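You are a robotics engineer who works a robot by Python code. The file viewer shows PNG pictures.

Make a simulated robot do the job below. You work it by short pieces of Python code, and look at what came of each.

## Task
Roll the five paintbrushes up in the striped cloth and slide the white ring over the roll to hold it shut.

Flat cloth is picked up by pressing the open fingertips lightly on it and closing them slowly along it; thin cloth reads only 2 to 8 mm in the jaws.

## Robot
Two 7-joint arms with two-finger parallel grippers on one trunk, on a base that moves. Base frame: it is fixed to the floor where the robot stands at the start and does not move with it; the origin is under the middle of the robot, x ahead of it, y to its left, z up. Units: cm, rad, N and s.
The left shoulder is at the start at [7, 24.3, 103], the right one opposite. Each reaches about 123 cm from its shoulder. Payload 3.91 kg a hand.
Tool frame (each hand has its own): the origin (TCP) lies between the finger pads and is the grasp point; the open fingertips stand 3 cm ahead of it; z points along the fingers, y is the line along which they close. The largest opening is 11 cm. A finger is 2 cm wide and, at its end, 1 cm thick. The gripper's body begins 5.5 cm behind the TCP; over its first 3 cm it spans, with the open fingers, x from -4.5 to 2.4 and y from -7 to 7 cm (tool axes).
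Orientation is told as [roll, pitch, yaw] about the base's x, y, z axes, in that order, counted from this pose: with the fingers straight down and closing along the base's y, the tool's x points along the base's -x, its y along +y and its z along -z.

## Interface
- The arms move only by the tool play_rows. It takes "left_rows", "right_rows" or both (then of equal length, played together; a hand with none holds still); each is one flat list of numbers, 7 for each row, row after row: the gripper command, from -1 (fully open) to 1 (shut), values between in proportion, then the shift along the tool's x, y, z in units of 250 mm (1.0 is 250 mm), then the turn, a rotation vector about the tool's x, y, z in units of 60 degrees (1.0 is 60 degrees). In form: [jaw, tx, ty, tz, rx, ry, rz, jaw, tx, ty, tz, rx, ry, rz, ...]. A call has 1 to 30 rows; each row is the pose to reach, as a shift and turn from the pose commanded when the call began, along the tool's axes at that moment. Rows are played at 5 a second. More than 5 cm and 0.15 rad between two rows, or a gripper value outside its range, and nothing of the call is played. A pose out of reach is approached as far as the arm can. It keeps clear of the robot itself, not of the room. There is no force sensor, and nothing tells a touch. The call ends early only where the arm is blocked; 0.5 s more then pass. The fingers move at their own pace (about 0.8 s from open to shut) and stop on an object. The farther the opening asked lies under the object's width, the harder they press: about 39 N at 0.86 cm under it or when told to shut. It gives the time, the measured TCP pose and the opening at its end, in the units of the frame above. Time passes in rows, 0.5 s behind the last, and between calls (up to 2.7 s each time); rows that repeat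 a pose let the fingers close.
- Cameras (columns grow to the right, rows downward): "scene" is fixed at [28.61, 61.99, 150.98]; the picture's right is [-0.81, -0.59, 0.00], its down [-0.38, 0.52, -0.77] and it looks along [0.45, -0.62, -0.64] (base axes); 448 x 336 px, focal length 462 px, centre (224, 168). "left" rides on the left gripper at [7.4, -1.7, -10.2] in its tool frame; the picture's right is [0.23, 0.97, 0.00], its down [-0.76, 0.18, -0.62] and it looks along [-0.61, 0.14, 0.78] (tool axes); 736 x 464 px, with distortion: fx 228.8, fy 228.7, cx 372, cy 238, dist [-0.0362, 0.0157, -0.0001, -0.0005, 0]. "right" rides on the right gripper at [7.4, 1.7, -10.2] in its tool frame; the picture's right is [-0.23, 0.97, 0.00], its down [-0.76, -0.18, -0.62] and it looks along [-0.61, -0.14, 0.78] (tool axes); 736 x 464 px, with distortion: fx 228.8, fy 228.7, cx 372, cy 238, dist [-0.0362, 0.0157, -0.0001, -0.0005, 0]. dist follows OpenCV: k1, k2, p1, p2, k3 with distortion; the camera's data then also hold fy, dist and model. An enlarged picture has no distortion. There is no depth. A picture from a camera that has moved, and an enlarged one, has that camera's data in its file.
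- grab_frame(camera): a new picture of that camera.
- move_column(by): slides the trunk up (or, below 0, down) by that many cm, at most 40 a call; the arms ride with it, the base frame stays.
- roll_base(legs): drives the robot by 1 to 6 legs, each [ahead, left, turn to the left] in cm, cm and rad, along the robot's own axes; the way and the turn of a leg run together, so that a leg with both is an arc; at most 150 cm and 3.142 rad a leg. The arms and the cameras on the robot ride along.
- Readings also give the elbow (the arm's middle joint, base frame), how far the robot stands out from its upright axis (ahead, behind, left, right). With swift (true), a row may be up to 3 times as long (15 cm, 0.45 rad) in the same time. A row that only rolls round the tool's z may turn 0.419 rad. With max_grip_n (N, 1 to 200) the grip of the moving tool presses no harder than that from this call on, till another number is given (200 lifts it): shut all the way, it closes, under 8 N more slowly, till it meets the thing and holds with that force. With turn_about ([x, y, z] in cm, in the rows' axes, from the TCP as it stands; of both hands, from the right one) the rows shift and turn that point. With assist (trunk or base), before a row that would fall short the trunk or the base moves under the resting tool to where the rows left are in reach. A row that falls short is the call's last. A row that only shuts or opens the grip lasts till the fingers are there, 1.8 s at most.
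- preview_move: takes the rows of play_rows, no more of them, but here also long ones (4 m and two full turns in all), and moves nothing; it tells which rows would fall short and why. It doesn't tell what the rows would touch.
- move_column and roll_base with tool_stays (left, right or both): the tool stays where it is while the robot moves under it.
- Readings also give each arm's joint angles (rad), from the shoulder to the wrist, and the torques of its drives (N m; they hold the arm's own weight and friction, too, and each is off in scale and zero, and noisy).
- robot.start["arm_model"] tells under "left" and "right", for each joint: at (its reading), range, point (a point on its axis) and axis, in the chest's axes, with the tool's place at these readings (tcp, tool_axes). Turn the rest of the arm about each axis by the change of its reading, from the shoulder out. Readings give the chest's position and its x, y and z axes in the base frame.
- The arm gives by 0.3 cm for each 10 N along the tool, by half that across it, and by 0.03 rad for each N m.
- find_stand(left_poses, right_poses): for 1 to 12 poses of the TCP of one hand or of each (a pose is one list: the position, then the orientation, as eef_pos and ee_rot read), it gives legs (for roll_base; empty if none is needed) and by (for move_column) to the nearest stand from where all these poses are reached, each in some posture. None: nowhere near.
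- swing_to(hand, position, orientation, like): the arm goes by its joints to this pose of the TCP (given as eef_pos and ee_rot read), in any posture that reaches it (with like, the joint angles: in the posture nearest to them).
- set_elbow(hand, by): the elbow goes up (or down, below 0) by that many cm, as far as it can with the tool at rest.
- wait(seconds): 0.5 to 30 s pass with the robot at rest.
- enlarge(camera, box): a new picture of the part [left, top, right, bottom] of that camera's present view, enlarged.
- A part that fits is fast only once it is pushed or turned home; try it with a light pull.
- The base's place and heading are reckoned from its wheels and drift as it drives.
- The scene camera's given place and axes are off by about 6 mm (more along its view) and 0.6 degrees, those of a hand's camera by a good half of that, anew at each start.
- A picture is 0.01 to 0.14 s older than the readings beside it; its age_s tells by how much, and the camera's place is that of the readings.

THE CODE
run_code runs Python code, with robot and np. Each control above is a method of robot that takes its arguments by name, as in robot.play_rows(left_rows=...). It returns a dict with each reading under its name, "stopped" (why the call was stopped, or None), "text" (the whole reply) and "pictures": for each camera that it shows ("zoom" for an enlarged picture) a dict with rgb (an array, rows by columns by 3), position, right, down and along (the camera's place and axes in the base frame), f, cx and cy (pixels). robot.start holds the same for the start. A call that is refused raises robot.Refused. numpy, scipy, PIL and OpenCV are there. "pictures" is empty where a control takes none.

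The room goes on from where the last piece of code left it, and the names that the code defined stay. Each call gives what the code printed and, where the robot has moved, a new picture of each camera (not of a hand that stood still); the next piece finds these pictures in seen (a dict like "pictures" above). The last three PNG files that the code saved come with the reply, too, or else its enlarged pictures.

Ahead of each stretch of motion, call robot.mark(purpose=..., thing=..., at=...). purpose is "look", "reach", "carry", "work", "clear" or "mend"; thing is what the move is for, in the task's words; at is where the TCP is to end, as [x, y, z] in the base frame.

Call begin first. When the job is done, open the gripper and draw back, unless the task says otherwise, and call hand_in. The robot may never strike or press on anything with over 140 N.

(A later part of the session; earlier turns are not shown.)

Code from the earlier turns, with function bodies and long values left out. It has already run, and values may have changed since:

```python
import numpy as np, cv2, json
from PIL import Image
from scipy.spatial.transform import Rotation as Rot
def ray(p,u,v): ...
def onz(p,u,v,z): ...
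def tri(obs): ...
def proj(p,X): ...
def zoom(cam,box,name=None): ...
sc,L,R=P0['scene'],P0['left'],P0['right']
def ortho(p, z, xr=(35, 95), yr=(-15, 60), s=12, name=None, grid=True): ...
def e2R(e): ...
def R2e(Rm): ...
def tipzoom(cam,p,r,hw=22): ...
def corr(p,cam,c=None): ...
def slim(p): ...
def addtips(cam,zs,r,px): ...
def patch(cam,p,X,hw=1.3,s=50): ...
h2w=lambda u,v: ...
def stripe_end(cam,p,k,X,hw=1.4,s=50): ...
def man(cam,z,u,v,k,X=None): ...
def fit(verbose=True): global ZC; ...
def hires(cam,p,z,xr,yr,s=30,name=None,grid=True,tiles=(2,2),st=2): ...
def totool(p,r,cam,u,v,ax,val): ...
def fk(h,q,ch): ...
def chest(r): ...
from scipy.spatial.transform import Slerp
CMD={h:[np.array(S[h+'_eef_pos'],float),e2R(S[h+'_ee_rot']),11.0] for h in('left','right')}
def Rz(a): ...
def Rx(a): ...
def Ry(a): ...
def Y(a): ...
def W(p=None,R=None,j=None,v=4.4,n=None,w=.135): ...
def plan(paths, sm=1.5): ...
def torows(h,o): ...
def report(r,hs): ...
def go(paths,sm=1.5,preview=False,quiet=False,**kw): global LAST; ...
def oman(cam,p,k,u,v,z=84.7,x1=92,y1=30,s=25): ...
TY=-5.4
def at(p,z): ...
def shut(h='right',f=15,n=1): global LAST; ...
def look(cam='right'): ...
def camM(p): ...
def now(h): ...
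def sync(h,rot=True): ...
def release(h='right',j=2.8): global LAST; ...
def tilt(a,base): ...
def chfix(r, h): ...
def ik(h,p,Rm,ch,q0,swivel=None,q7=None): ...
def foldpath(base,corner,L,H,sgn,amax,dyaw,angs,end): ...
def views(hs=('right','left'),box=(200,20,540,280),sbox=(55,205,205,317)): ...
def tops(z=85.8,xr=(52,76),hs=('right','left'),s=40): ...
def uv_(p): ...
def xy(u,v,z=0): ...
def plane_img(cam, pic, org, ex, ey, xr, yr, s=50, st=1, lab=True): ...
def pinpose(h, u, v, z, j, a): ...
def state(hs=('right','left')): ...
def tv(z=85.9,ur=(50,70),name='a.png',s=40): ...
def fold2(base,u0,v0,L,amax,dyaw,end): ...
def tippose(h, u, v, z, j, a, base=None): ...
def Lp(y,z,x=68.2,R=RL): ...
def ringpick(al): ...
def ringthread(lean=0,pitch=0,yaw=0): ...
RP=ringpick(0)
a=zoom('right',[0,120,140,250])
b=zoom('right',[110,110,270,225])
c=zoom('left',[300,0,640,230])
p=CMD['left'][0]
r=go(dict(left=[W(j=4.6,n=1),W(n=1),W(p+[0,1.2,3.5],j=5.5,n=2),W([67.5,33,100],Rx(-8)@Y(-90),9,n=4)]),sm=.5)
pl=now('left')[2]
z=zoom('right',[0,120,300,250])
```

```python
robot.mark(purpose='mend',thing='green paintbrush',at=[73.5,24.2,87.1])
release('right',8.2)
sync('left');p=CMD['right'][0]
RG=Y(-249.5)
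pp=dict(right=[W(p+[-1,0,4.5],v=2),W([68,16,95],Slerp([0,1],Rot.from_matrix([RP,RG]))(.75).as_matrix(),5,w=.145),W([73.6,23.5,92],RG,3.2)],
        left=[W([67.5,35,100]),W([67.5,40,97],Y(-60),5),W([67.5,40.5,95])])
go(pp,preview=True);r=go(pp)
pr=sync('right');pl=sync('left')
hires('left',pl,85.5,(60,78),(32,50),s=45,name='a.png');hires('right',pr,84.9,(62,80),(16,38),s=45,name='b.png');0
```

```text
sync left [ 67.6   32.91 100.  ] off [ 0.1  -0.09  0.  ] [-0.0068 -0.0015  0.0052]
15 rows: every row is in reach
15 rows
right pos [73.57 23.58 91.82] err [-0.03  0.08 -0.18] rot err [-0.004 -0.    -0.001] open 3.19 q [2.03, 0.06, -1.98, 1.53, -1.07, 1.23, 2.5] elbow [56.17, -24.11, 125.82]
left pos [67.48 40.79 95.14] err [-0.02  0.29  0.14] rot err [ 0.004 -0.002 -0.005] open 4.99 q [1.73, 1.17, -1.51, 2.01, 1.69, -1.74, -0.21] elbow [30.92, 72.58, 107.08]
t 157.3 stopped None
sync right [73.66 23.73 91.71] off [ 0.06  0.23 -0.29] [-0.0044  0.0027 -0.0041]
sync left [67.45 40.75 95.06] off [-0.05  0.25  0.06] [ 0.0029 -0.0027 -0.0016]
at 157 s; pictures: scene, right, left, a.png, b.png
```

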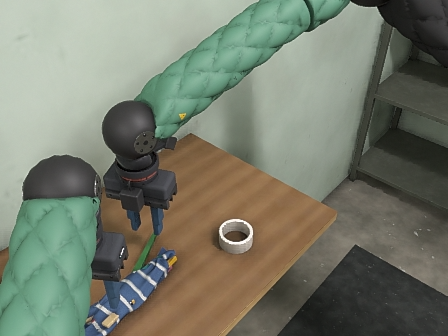

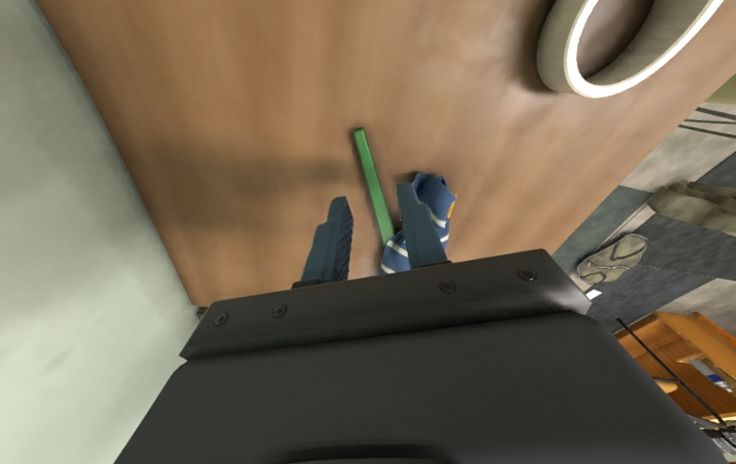

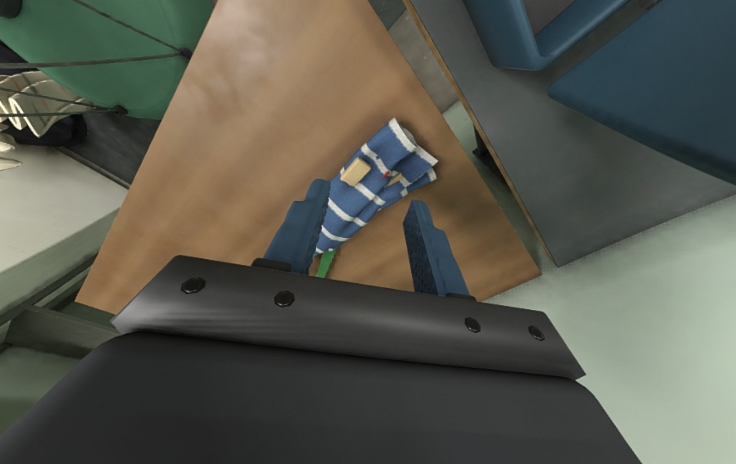

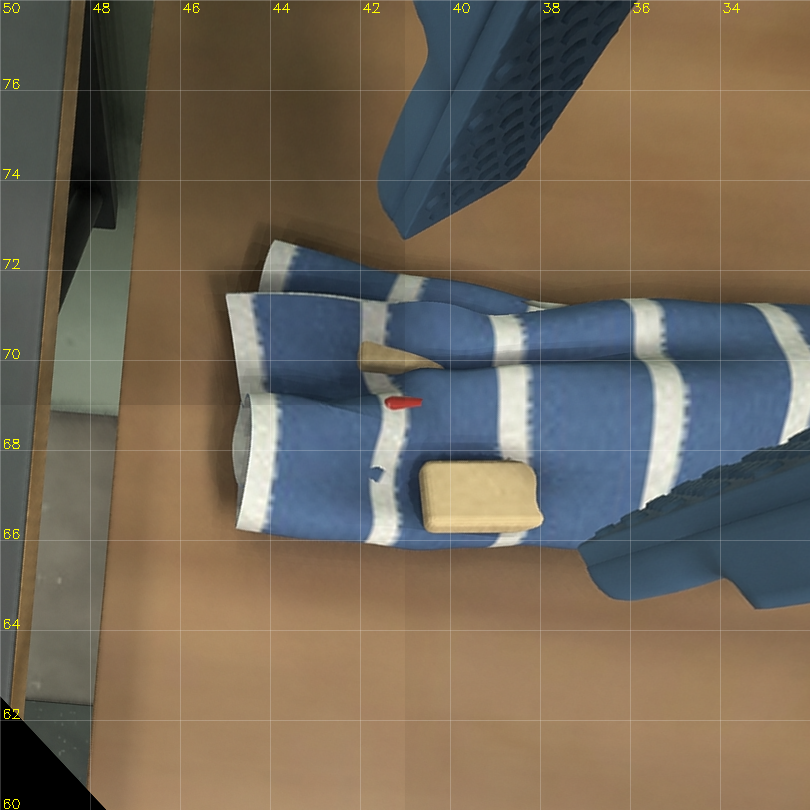

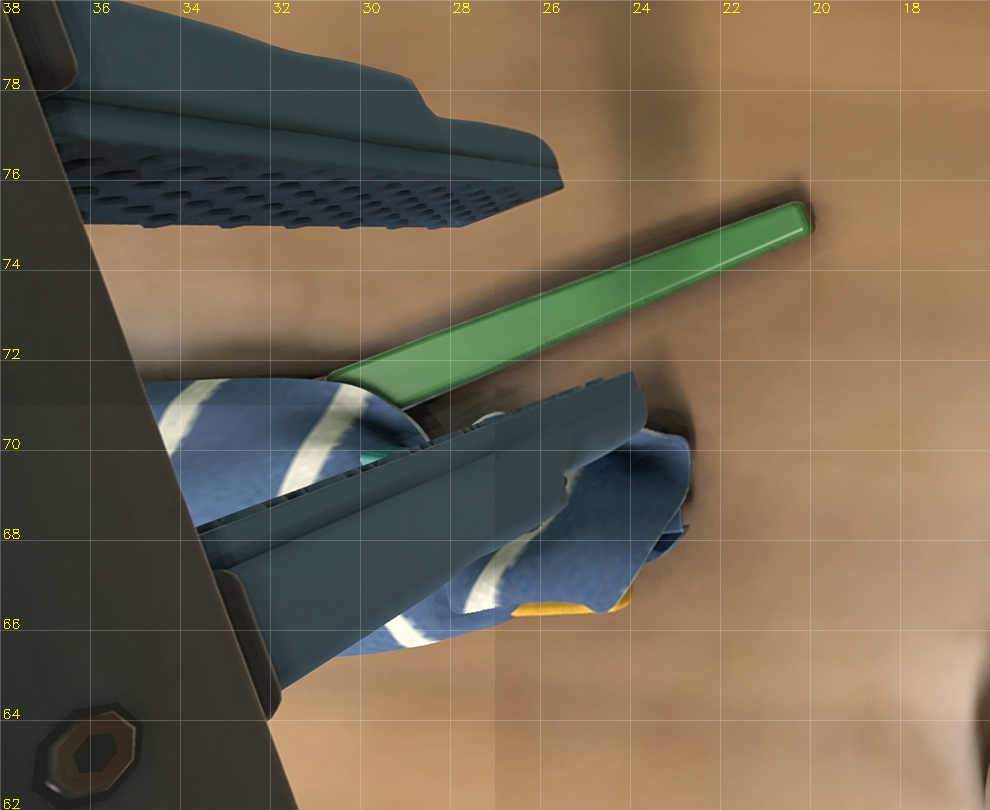

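```python
gp=np.array([73.85,23.5,87.1]);RG=Y(-248.5);dG=-Rz(21.5)[:,1]
go(dict(right=[W(gp+[0,0,1],RG,2.4,v=1.5),W(gp,v=.5),W(n=1)]),sm=1)
r=shut(f=6)
robot.mark(purpose='mend',thing='green paintbrush',at=(gp+7*dG).tolist())
r=go(dict(right=[W(gp+.5*dG+[0,0,.15],n=1),W(gp+7*dG+[0,0,.2],v=1.0)]))
z=zoom('scene',[75,200,235,320]);Image.fromarray(z['rgb']).resize((896,672),Image.LANCZOS).save('c.png');zoom('left',[280,100,480,290],'a.png');0
```

```text
7 rows
right pos [73.73 23.24 87.29] err [-0.12 -0.26  0.19] rot err [ 0.001 -0.004  0.006] open 2.41 q [1.99, 0.05, -2.01, 1.54, -1.11, 1.18, 2.5] elbow [57.25, -23.72, 123.9]
t 159.1 stopped None
right pos [73.7  23.29 87.34] err [-0.15 -0.21  0.24] rot err [0.001 0.    0.005] open 0.96 q [1.99, 0.05, -2.01, 1.54, -1.11, 1.18, 2.5] elbow [57.19, -23.71, 123.7]
t 160.7 stopped None
10 rows
right pos [76.3  16.66 87.46] err [-0.12 -0.33  0.16] rot err [ 0.002 -0.001  0.005] open 0.95 q [1.99, 0.15, -2.04, 1.58, -1.13, 1.19, 2.43] elbow [56.89, -29.29, 123.54]
t 163.1 stopped None
at 164 s; pictures: scene, right, c.png, a.png
```

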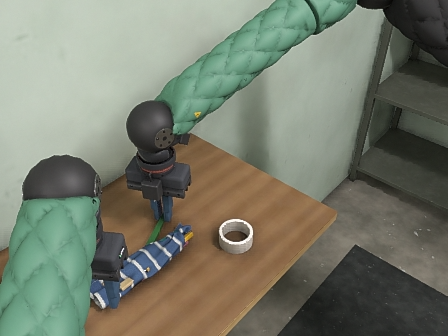

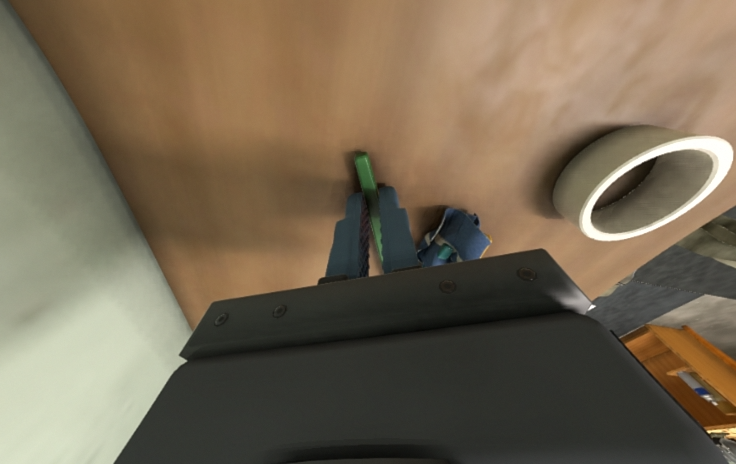

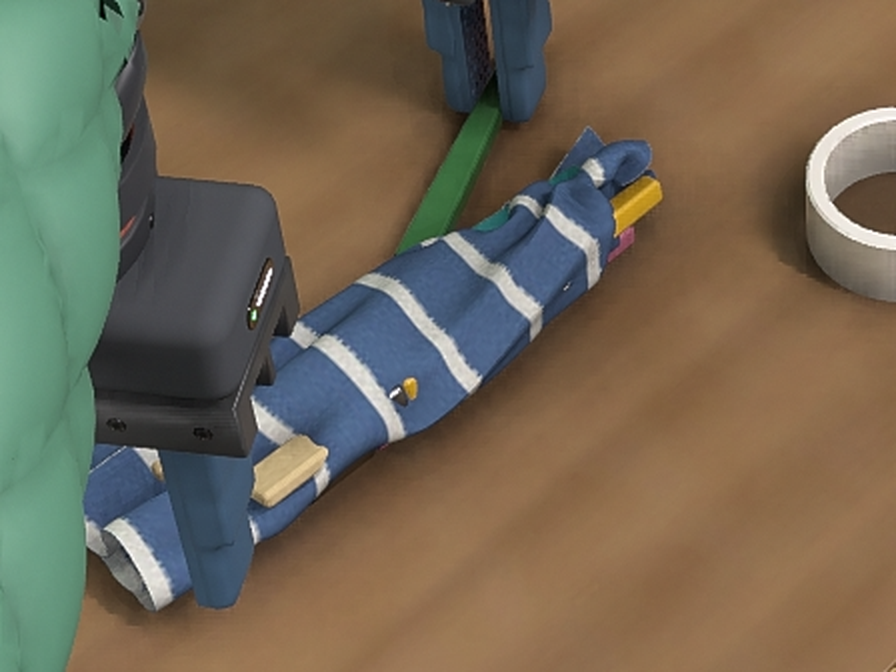

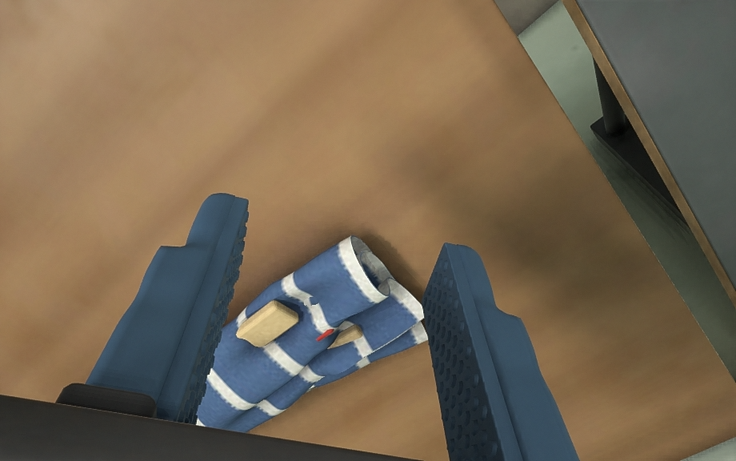

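```python
pl=now('left')[2]
hires('left',pl,85.3,(62,80),(28,44),s=50,name='a.png');hires('scene',sc,85.3,(62,80),(12,42),s=40,name='b.png',tiles=(2,3));0
```

```text
at 164 s; pictures: a.png, b.png
```

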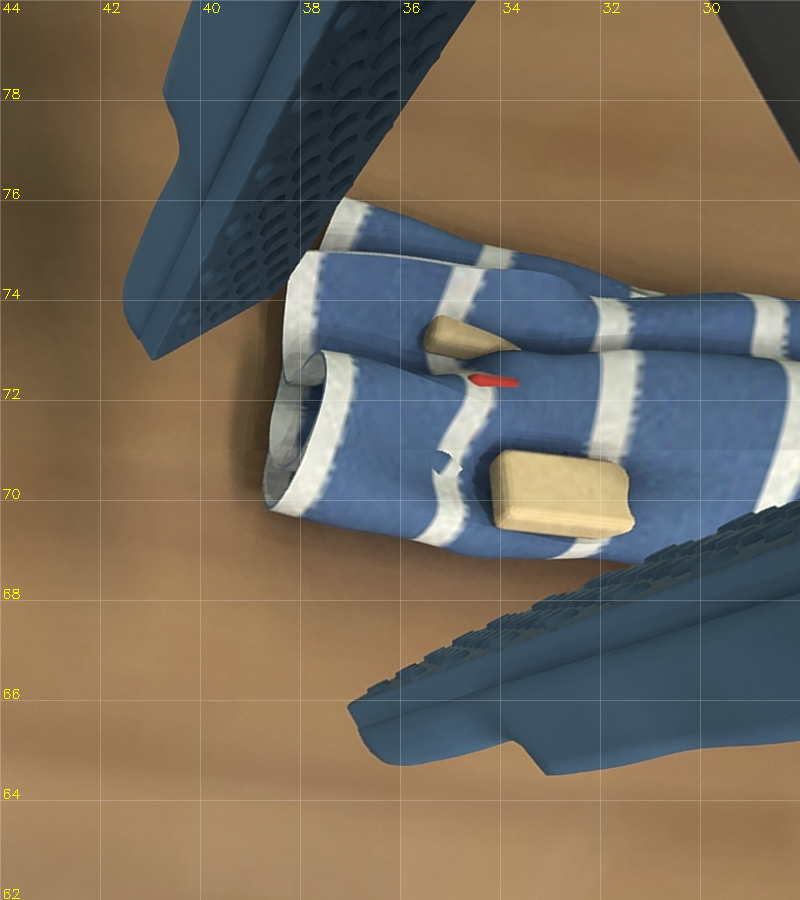

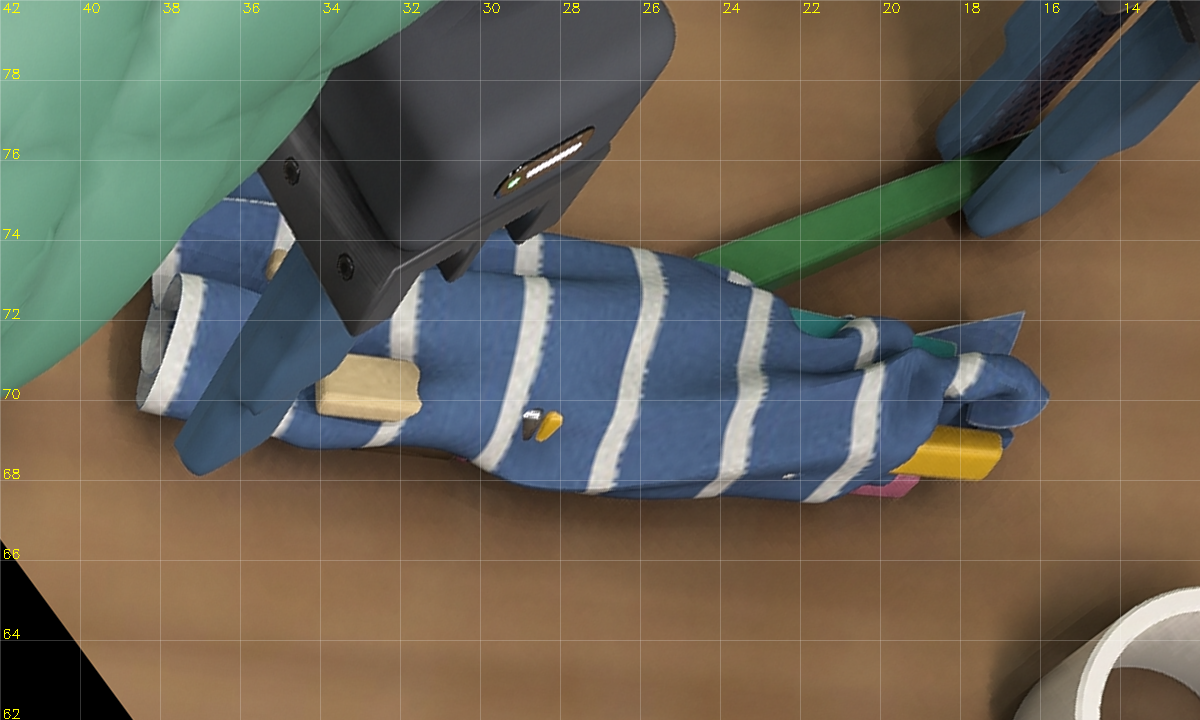

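```python
pl=now('left')[2];pr=now('right')[2]
hires('left',pl,85.0,(62,84),(12,42),s=32,name='a.png')
hires('right',pr,85.0,(62,84),(12,42),s=32,name='b.png')
z=zoom('scene',[55,180,235,315]);Image.fromarray(z['rgb']).resize((1080,810),Image.LANCZOS).save('scene.png')
```

```text
at 164 s; pictures: a.png, b.png, scene.png
```

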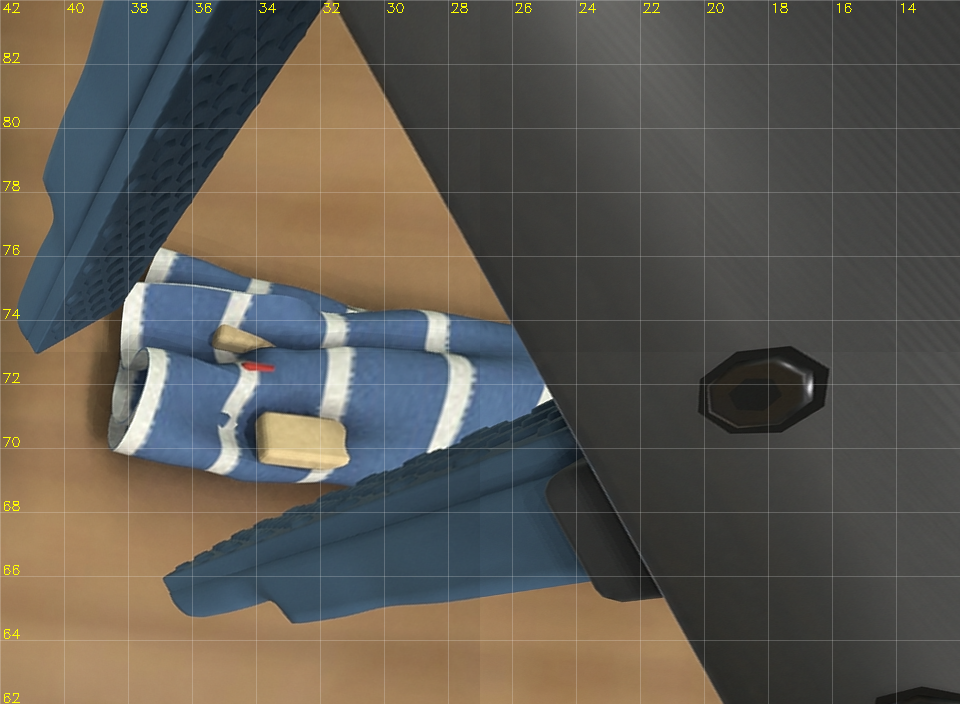

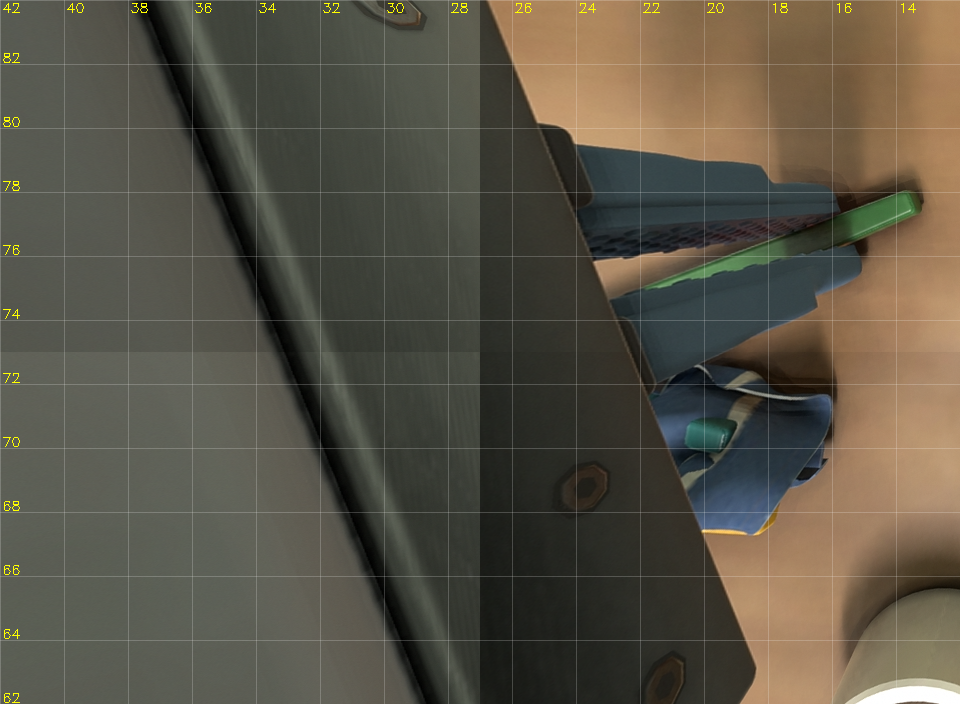

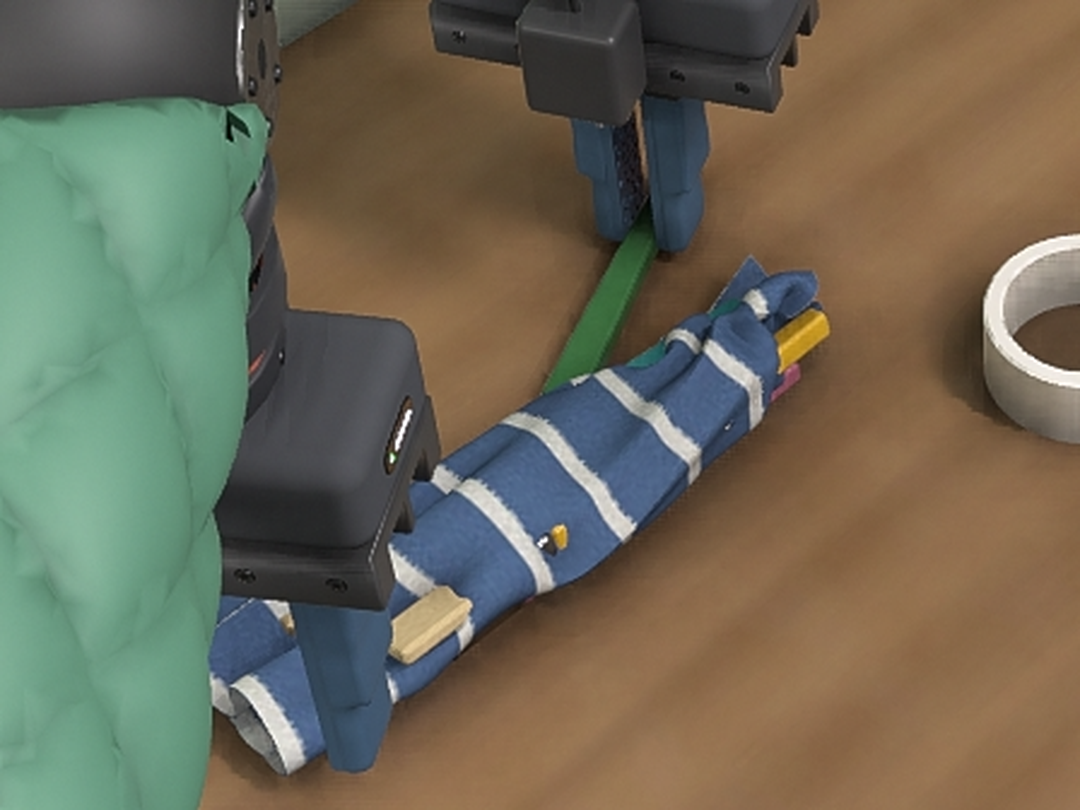

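```python
robot.mark(purpose='mend',thing='striped cloth',at=[74.3,37.2,87.5])
RLp=Y(-60)
go({'left':[W(np.array([74.3,37.2,91.]),RLp,0.3,v=3),W(np.array([74.3,37.2,87.55]),RLp,0.3,v=1.0),W(n=2)]})
print(now('left')[0])
pl=now('left')[2]
zoom('left',[250,60,520,260],'a.png')
z=zoom('scene',[55,180,235,315]);Image.fromarray(z['rgb']).resize((1080,810),Image.LANCZOS).save('scene.png')
```

```text
10 rows
left pos [74.36 37.09 87.45] err [ 0.06 -0.11 -0.1 ] rot err [ 0.001  0.005 -0.006] open 0.29 q [1.62, 1.05, -1.56, 1.88, 1.59, -1.63, -0.22] elbow [37.33, 69.21, 105.28]
t 166.2 stopped None
[74.28266623 37.05894718 87.50546837]
at 167 s; pictures: scene, left, a.png, scene.png
```

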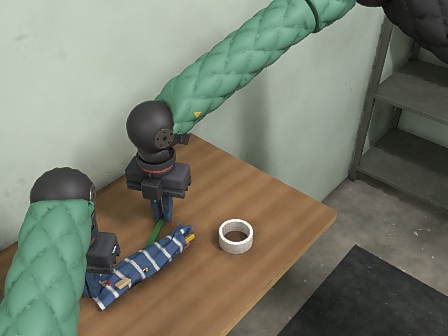

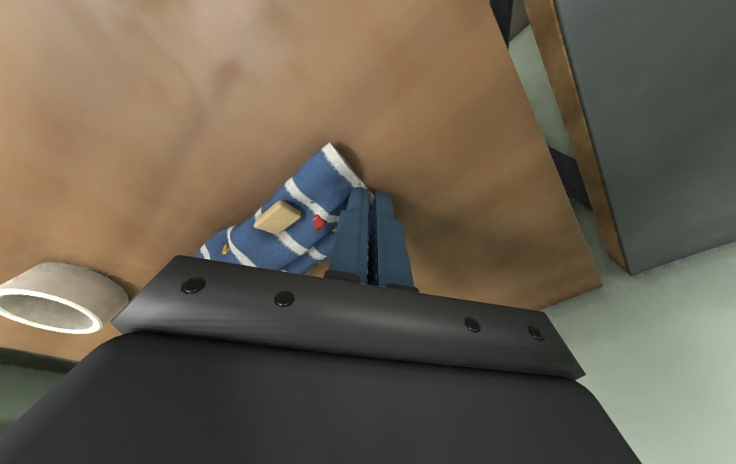

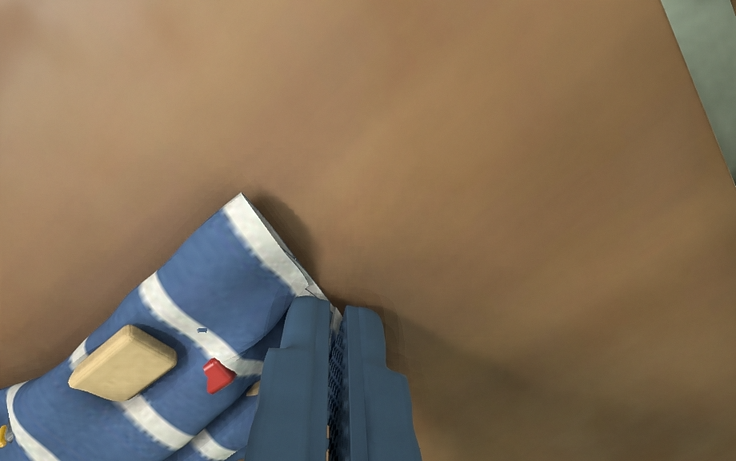

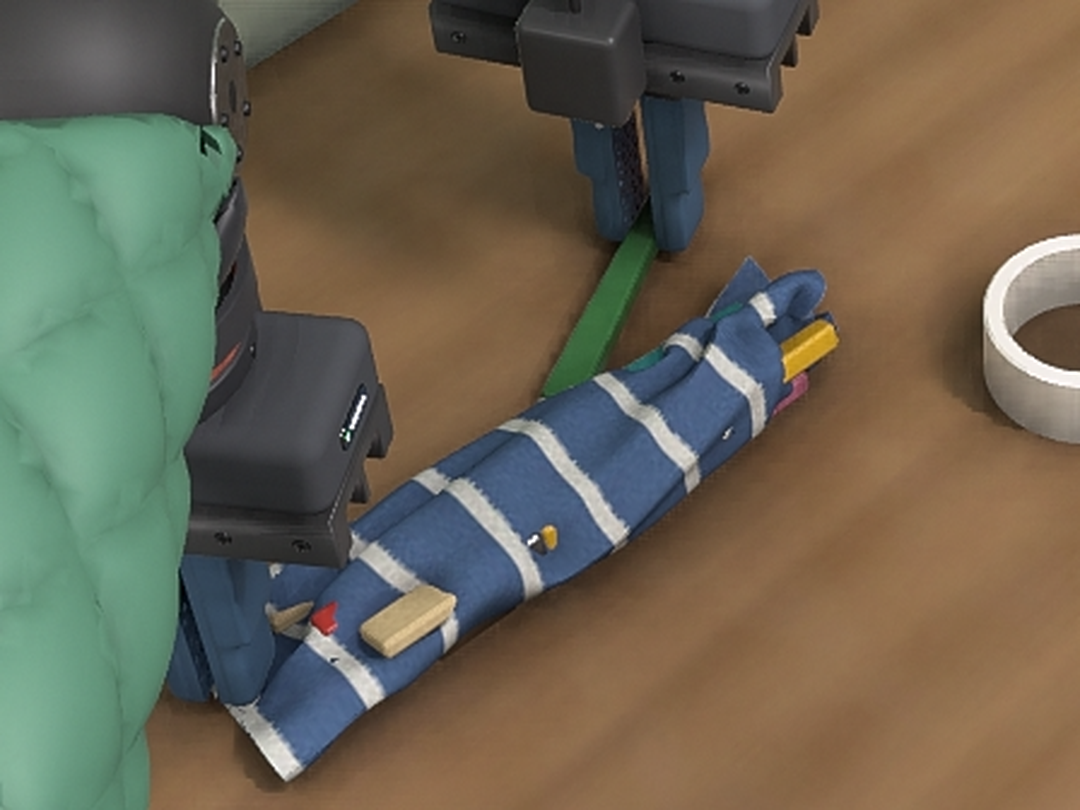

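```python
go({'left':[W(np.array([74.2,37.1,87.2]),RLp,0.3,n=2),W(n=1)]})
print(now('left')[0])
robot.mark(purpose='mend',thing='green paintbrush',at=list(CMD['right'][0]+3.5*dG))
go({'right':[W(CMD['right'][0]+3.5*dG,RG,0,v=0.7),W(n=1)]})
print(now('left')[0],now('right')[0])
z=zoom('scene',[55,180,235,315]);Image.fromarray(z['rgb']).resize((1080,810),Image.LANCZOS).save('scene.png')
zoom('right',[250,60,520,260],'a.png')
```

```text
5 rows
left pos [74.25 36.95 87.28] err [ 0.05 -0.15  0.08] rot err [ 0.001  0.005 -0.006] open 0.3 q [1.62, 1.05, -1.56, 1.89, 1.59, -1.63, -0.21] elbow [37.29, 69.38, 105.39]
t 170.6 stopped None
[74.11599214 36.9097744  87.39164899]
8 rows
right pos [77.59 13.5  87.5 ] err [-0.11 -0.23  0.2 ] rot err [0.001 0.    0.005] open 0.95 q [1.99, 0.2, -2.05, 1.59, -1.14, 1.18, 2.4] elbow [57.03, -31.5, 123.8]
t 172.4 stopped None
[74.11213477 36.89678544 87.39134731] [77.63681848 13.46845849 87.64429157]
at 173 s; pictures: scene, right, scene.png, a.png
```

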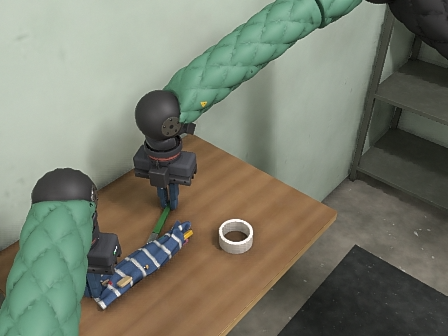

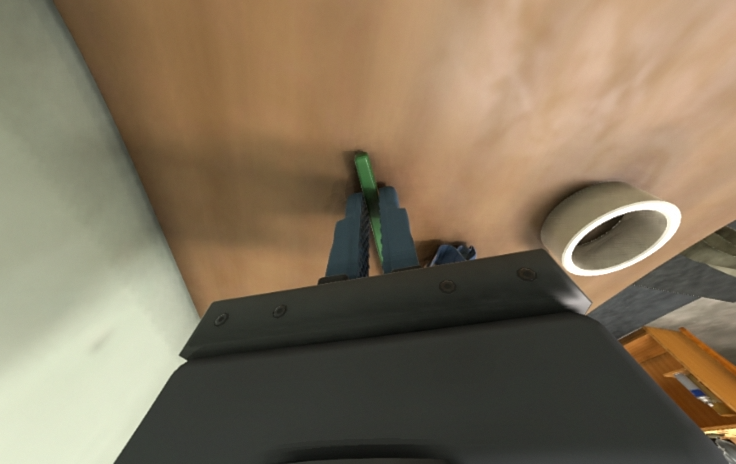

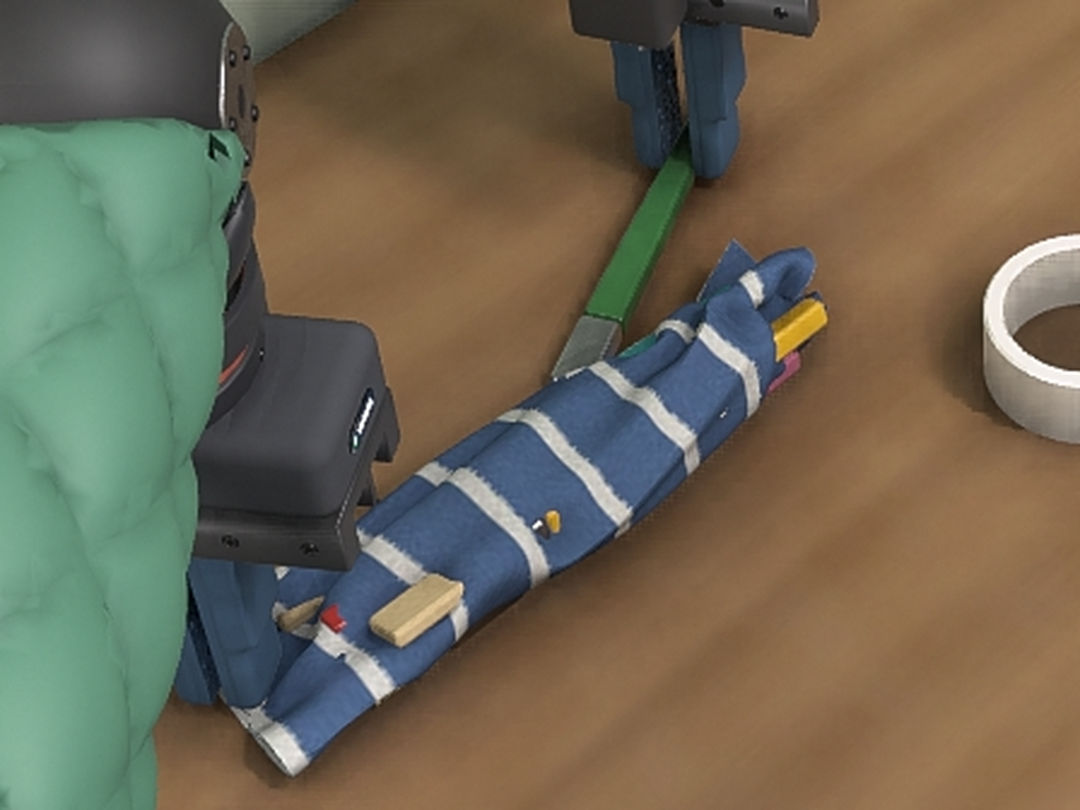

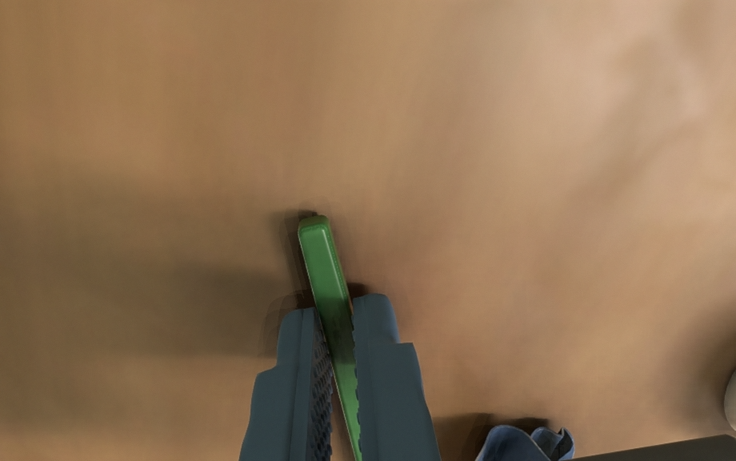

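```python
sc=robot.grab_frame(camera='scene')['pictures']['scene']
```

```text
at 173 s; pictures: none, as the robot has not moved
```

```python
c=corr(sc,'scene')
for u,v in [(336,213),(193,135),(260,172)]:
    p=onz(c,u,v,83.97);print(p.round(1),uv_(p).round(1))
print(uv_([61.45,12.92]),uv_([70,15.8]),uv_([72.8,38]),uv_([77.6,13.5]),uv_([92.2,-3]))
```

```text
[49.3 -5.3 84. ] [49.6 -0.6]
[89.8 -9.1 84. ] [90.2 -0.6]
[68.7 -7.  84. ] [69.1 -0.5]
[59.96140332 18.64561644] [68.20242617 22.31746097] [68.90079512 44.68243986] [75.98514622 20.74289164] [92.07313808  5.69010059]
at 173 s; pictures: none, as the robot has not moved
```

```python
pG=xy(81.5,6.2,87.35)
robot.mark(purpose='mend',thing='green paintbrush',at=list(pG))
p1=CMD['right'][0]+4.5*dG
go({'right':[W(p1,RG,0,v=0.9),W(at(p1+1.0*dG,88.3),RG,0,v=1.2),W(at(pG,88.3),Y(TY-267),0,v=1.8,w=.1),W(pG,Y(TY-267),0,v=.7),W(n=1)]})
z=zoom('scene',[55,140,285,312]);Image.fromarray(z['rgb']).resize((1150,860),Image.LANCZOS).save('scene.png')
```

```text
16 rows
right pos [81.75 -1.73 87.65] err [ 0.03 -0.23  0.3 ] rot err [0.002 0.002 0.007] open 0.95 q [2.04, 0.39, -2.16, 1.64, -1.13, 1.16, 2.63] elbow [53.72, -42.28, 124.57]
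t 176.5 stopped None
at 177 s; pictures: scene, right, scene.png
```

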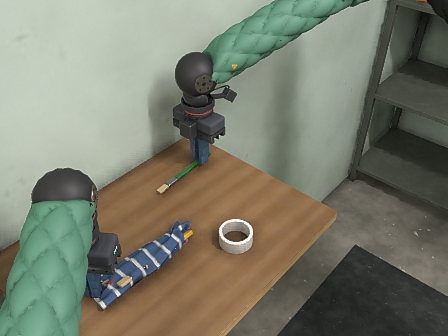

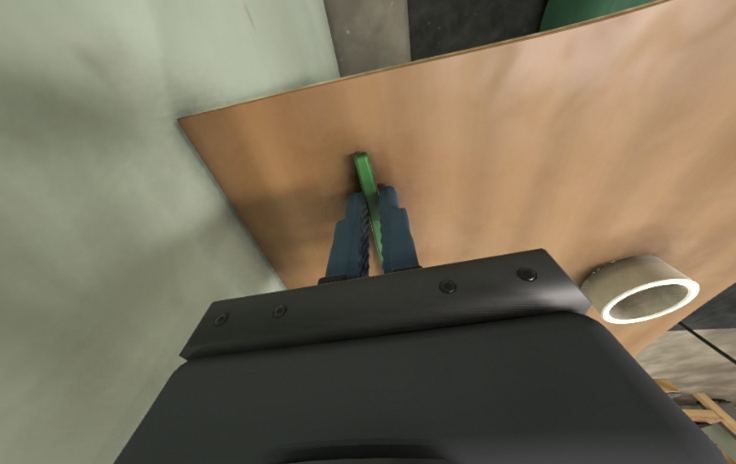

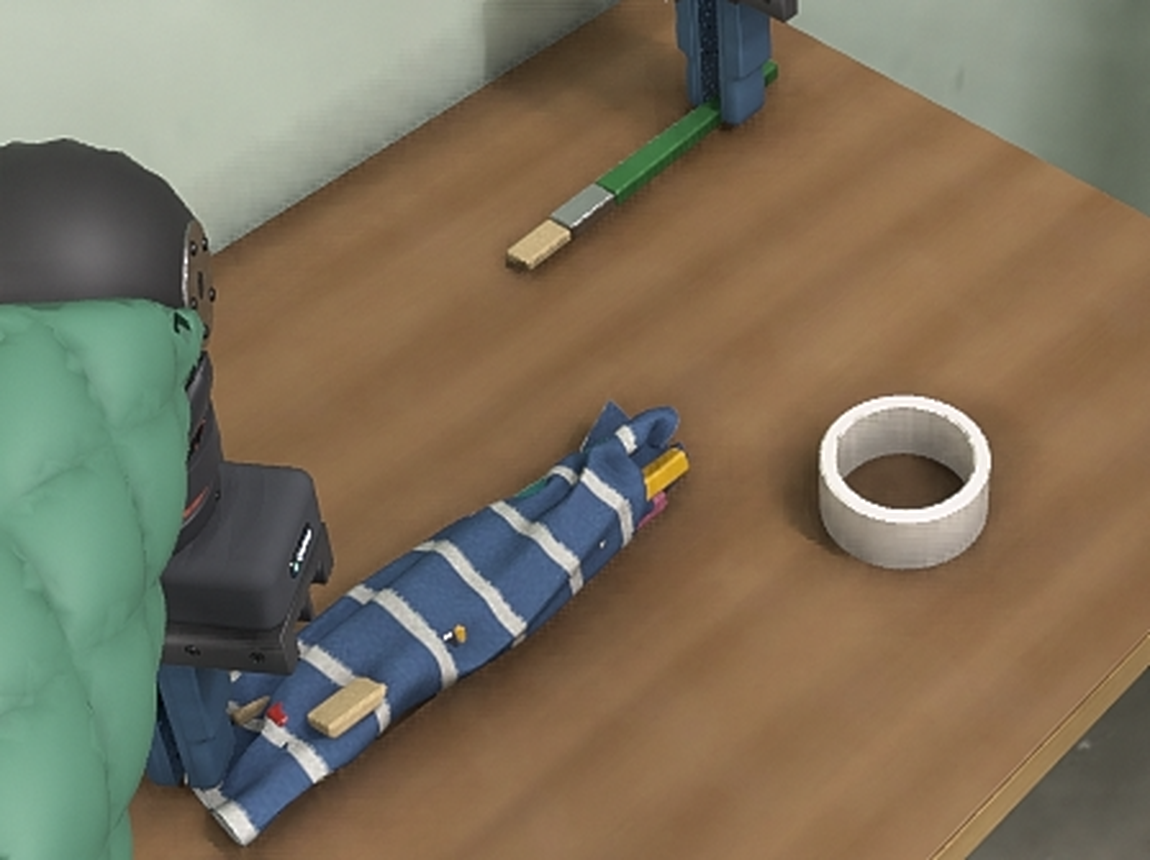

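```python
release('right',2.6)
robot.mark(purpose='mend',thing='yellow paintbrush',at=[68.9,17.3,92.5])
RY_=Y(-270)
ws=[W(at(CMD['right'][0],91.),None,2.6,v=2.5),W(np.array([69.5,16.5,93.]),RY_,2.6,v=4),W(n=1)]
go({'right':ws})
pr=now('right')[2]
hires('right',pr,85.3,(63,77),(12,26),s=60,name='a.png',st=1)
zoom('right',[280,100,480,260],'b.png')
z=zoom('scene',[160,205,216,261]);Image.fromarray(z['rgb']).resize((900,900),Image.LANCZOS).save('scene.png')
```

```text
10 rows
right pos [69.25 16.21 93.08] err [-0.25 -0.29  0.08] rot err [ 0.003 -0.003  0.004] open 2.61 q [2.12, 0.18, -2.04, 1.74, -1.07, 1.16, 2.9] elbow [53.84, -30.55, 130.28]
t 180.6 stopped None
at 181 s; pictures: scene, right, a.png, b.png, scene.png
```

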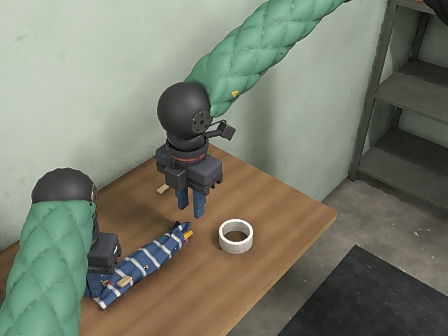

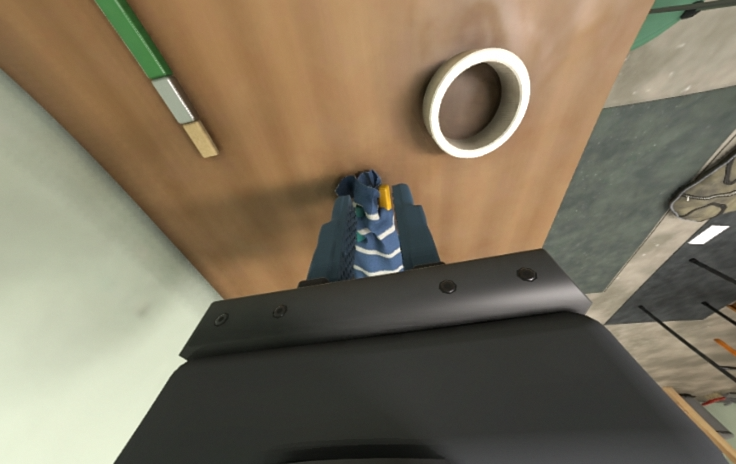

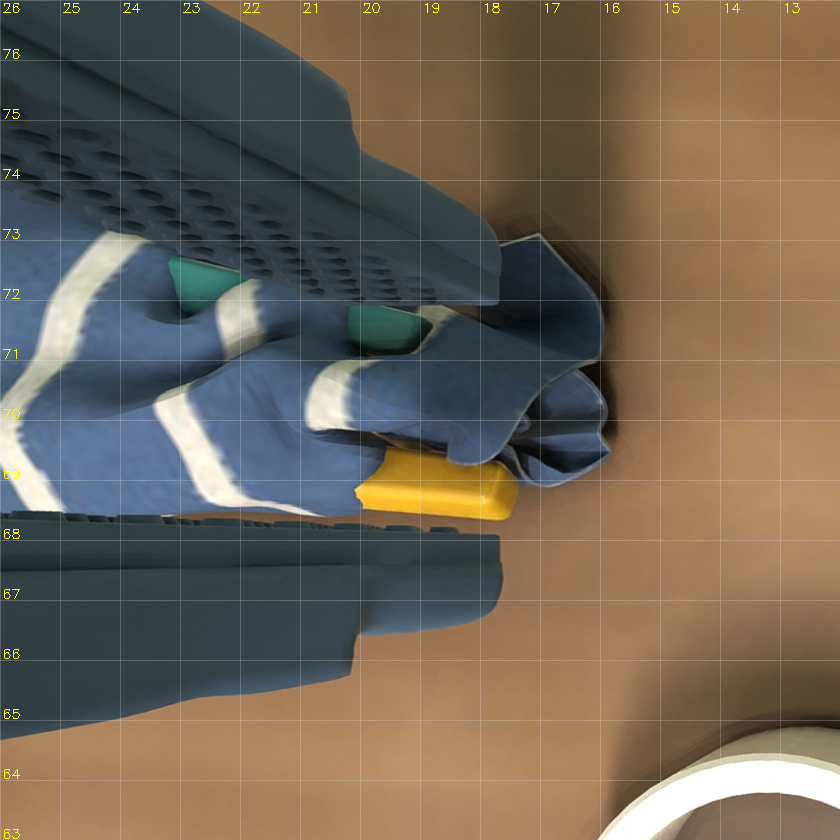

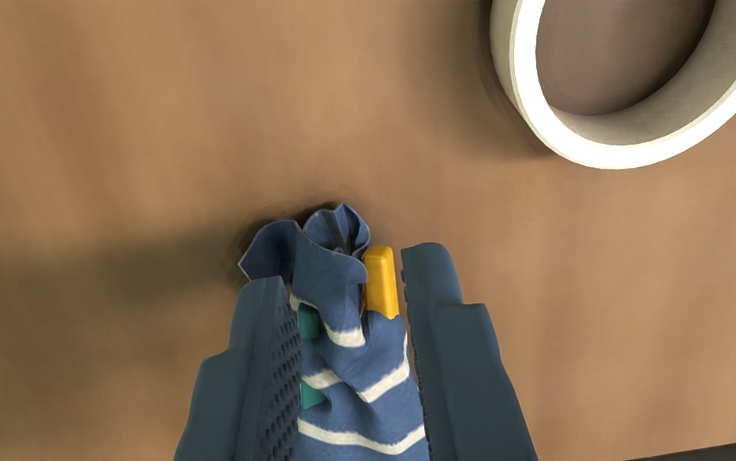

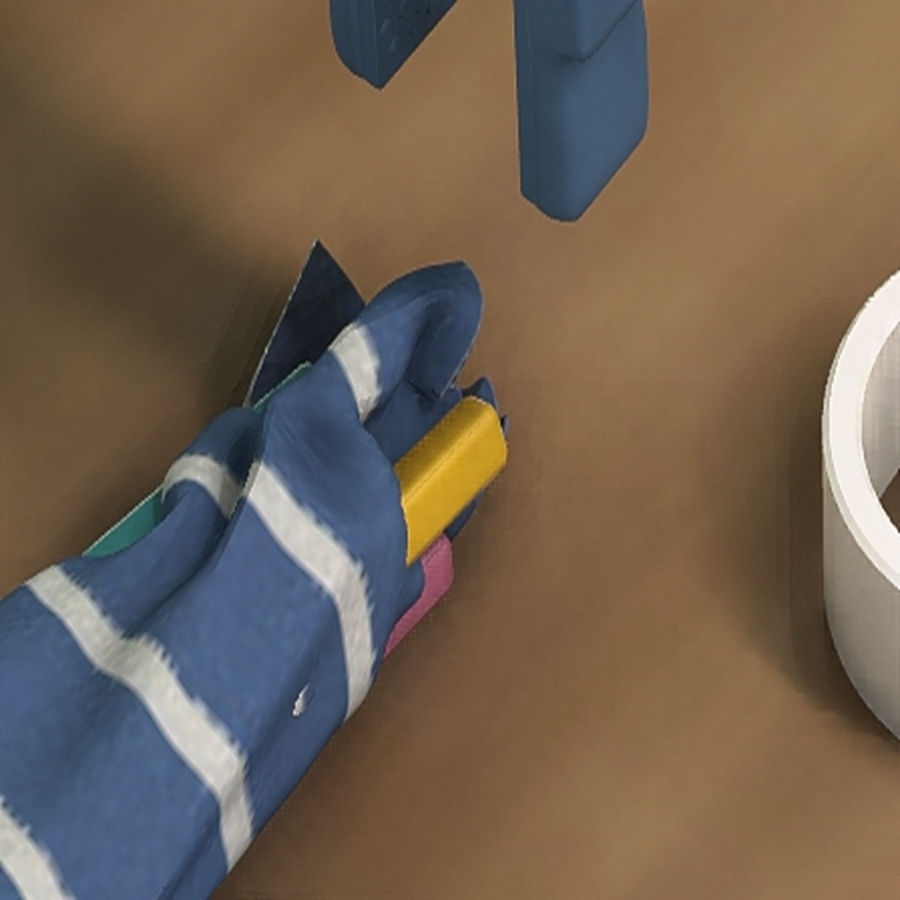

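```python
zr=zoom('right',[350,160,420,230]);zs=zoom('scene',[170,215,206,245])
print(zr['rgb'].shape,zs['rgb'].shape)
Image.fromarray(zr['rgb']).save('a.png');Image.fromarray(zs['rgb']).resize((zs['rgb'].shape[1]*2,zs['rgb'].shape[0]*2),Image.LANCZOS).save('b.png')
```

```text
(461, 736, 3) (336, 448, 3)
at 181 s; pictures: a.png, b.png
```

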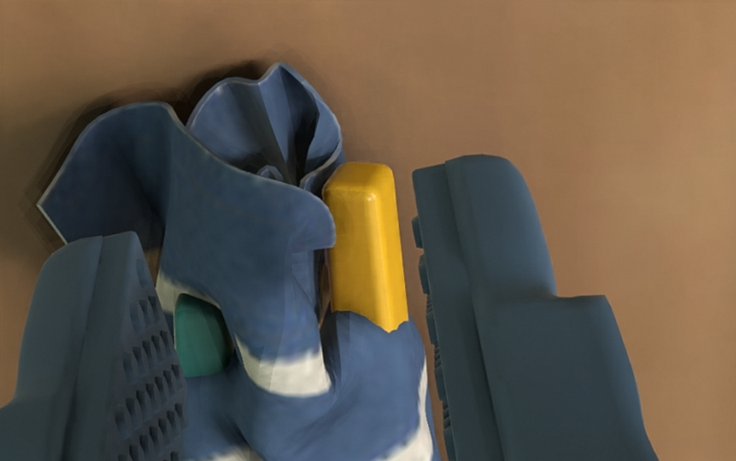

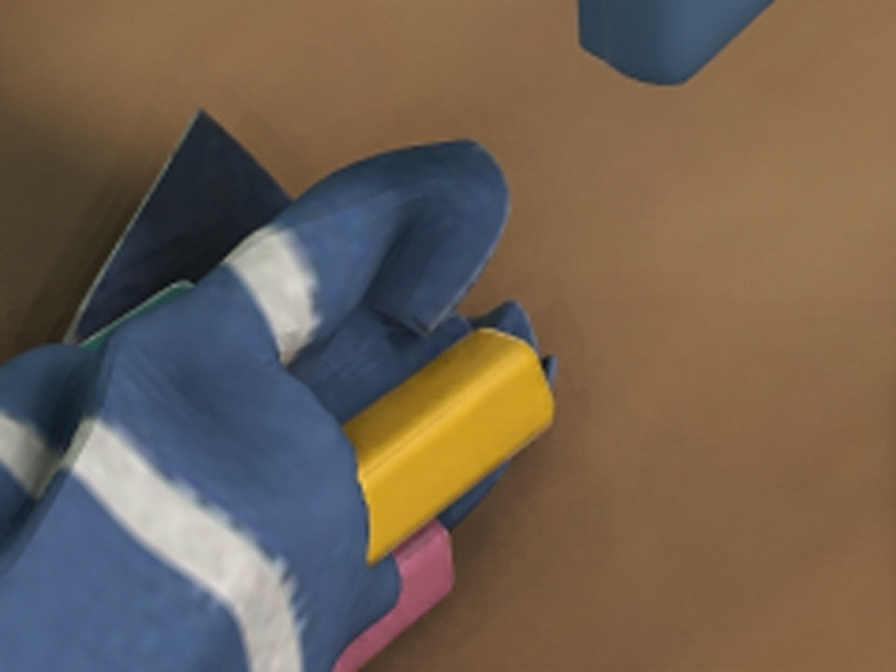

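```python
cr=corr(zr,'right');cs=corr(zs,'scene')
for nm,a,b in [('ytop',(352,196),(500,338)),('ear lip',(334,245),(428,333)),('corner',(38,205),(201,111)),('y exit',(380,328),(362,470))]:
    X,e=tri([(cr,*a),(cs,b[0]/2,b[1]/2)]);print(nm,X.round(2),e)
print(onz(cs,445/2,525/2,84.8),onz(cs,452/2,585/2,84.0))
zl=zoom('left',[230,170,350,260]);Image.fromarray(zl['rgb']).save('a.png')
zs2=zoom('scene',[100,255,160,300]);Image.fromarray(zs2['rgb']).resize((896,672),Image.LANCZOS).save('b.png')
```

```text
ytop [68.8  17.37 86.2 ] [0.06, 0.06]
ear lip [69.15 17.87 86.47] [0.06, 0.06]
corner [72.79 16.68 85.95] [0.11, 0.11]
y exit [68.76 19.29 86.34] [0.12, 0.12]
[68.63057318 18.31563514 84.8       ] [68.63782446 18.27621448 84.        ]
at 181 s; pictures: a.png, b.png
```

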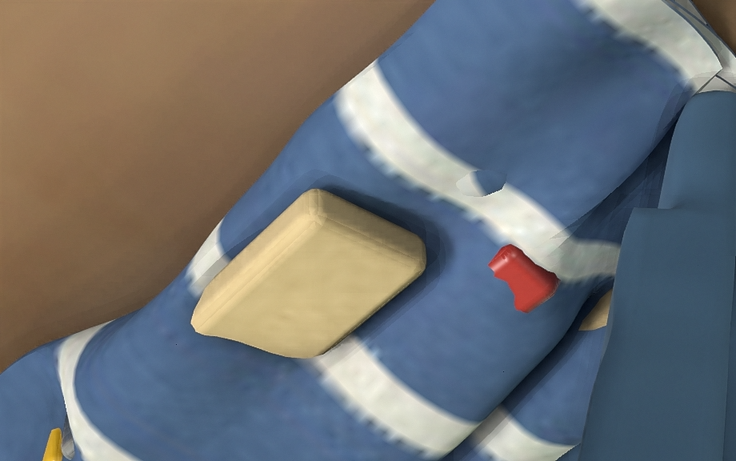

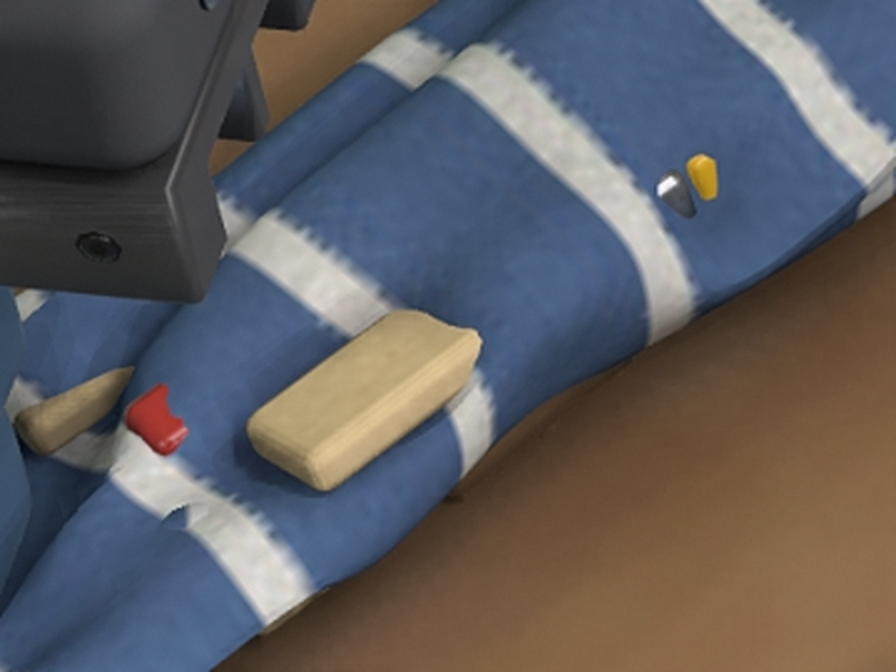

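```python
e=now('right')[0]-CMD['right'][0];print(e)
robot.mark(purpose='mend',thing='yellow paintbrush',at=[68.7,17.8,88.3])
go({'right':[W(np.array([68.75,17.9,89.9]),RY_,1.7,v=1.6),W(n=1)]})
print(now('right')[0])
zr=zoom('right',[330,150,430,230],'a.png');zs=zoom('scene',[165,205,215,245]);Image.fromarray(zs['rgb']).resize((896,672),Image.LANCZOS).save('b.png')
```

```text
[-0.12697329 -0.25162858  0.16725704]
5 rows
right pos [68.7  17.54 90.02] err [-0.05 -0.36  0.12] rot err [ 0.001 -0.001  0.006] open 1.74 q [2.1, 0.15, -2.06, 1.74, -1.08, 1.11, 2.92] elbow [54.37, -28.58, 129.46]
t 182.1 stopped None
[68.65579406 17.4954258  90.16872097]
at 182 s; pictures: scene, right, a.png, b.png
```

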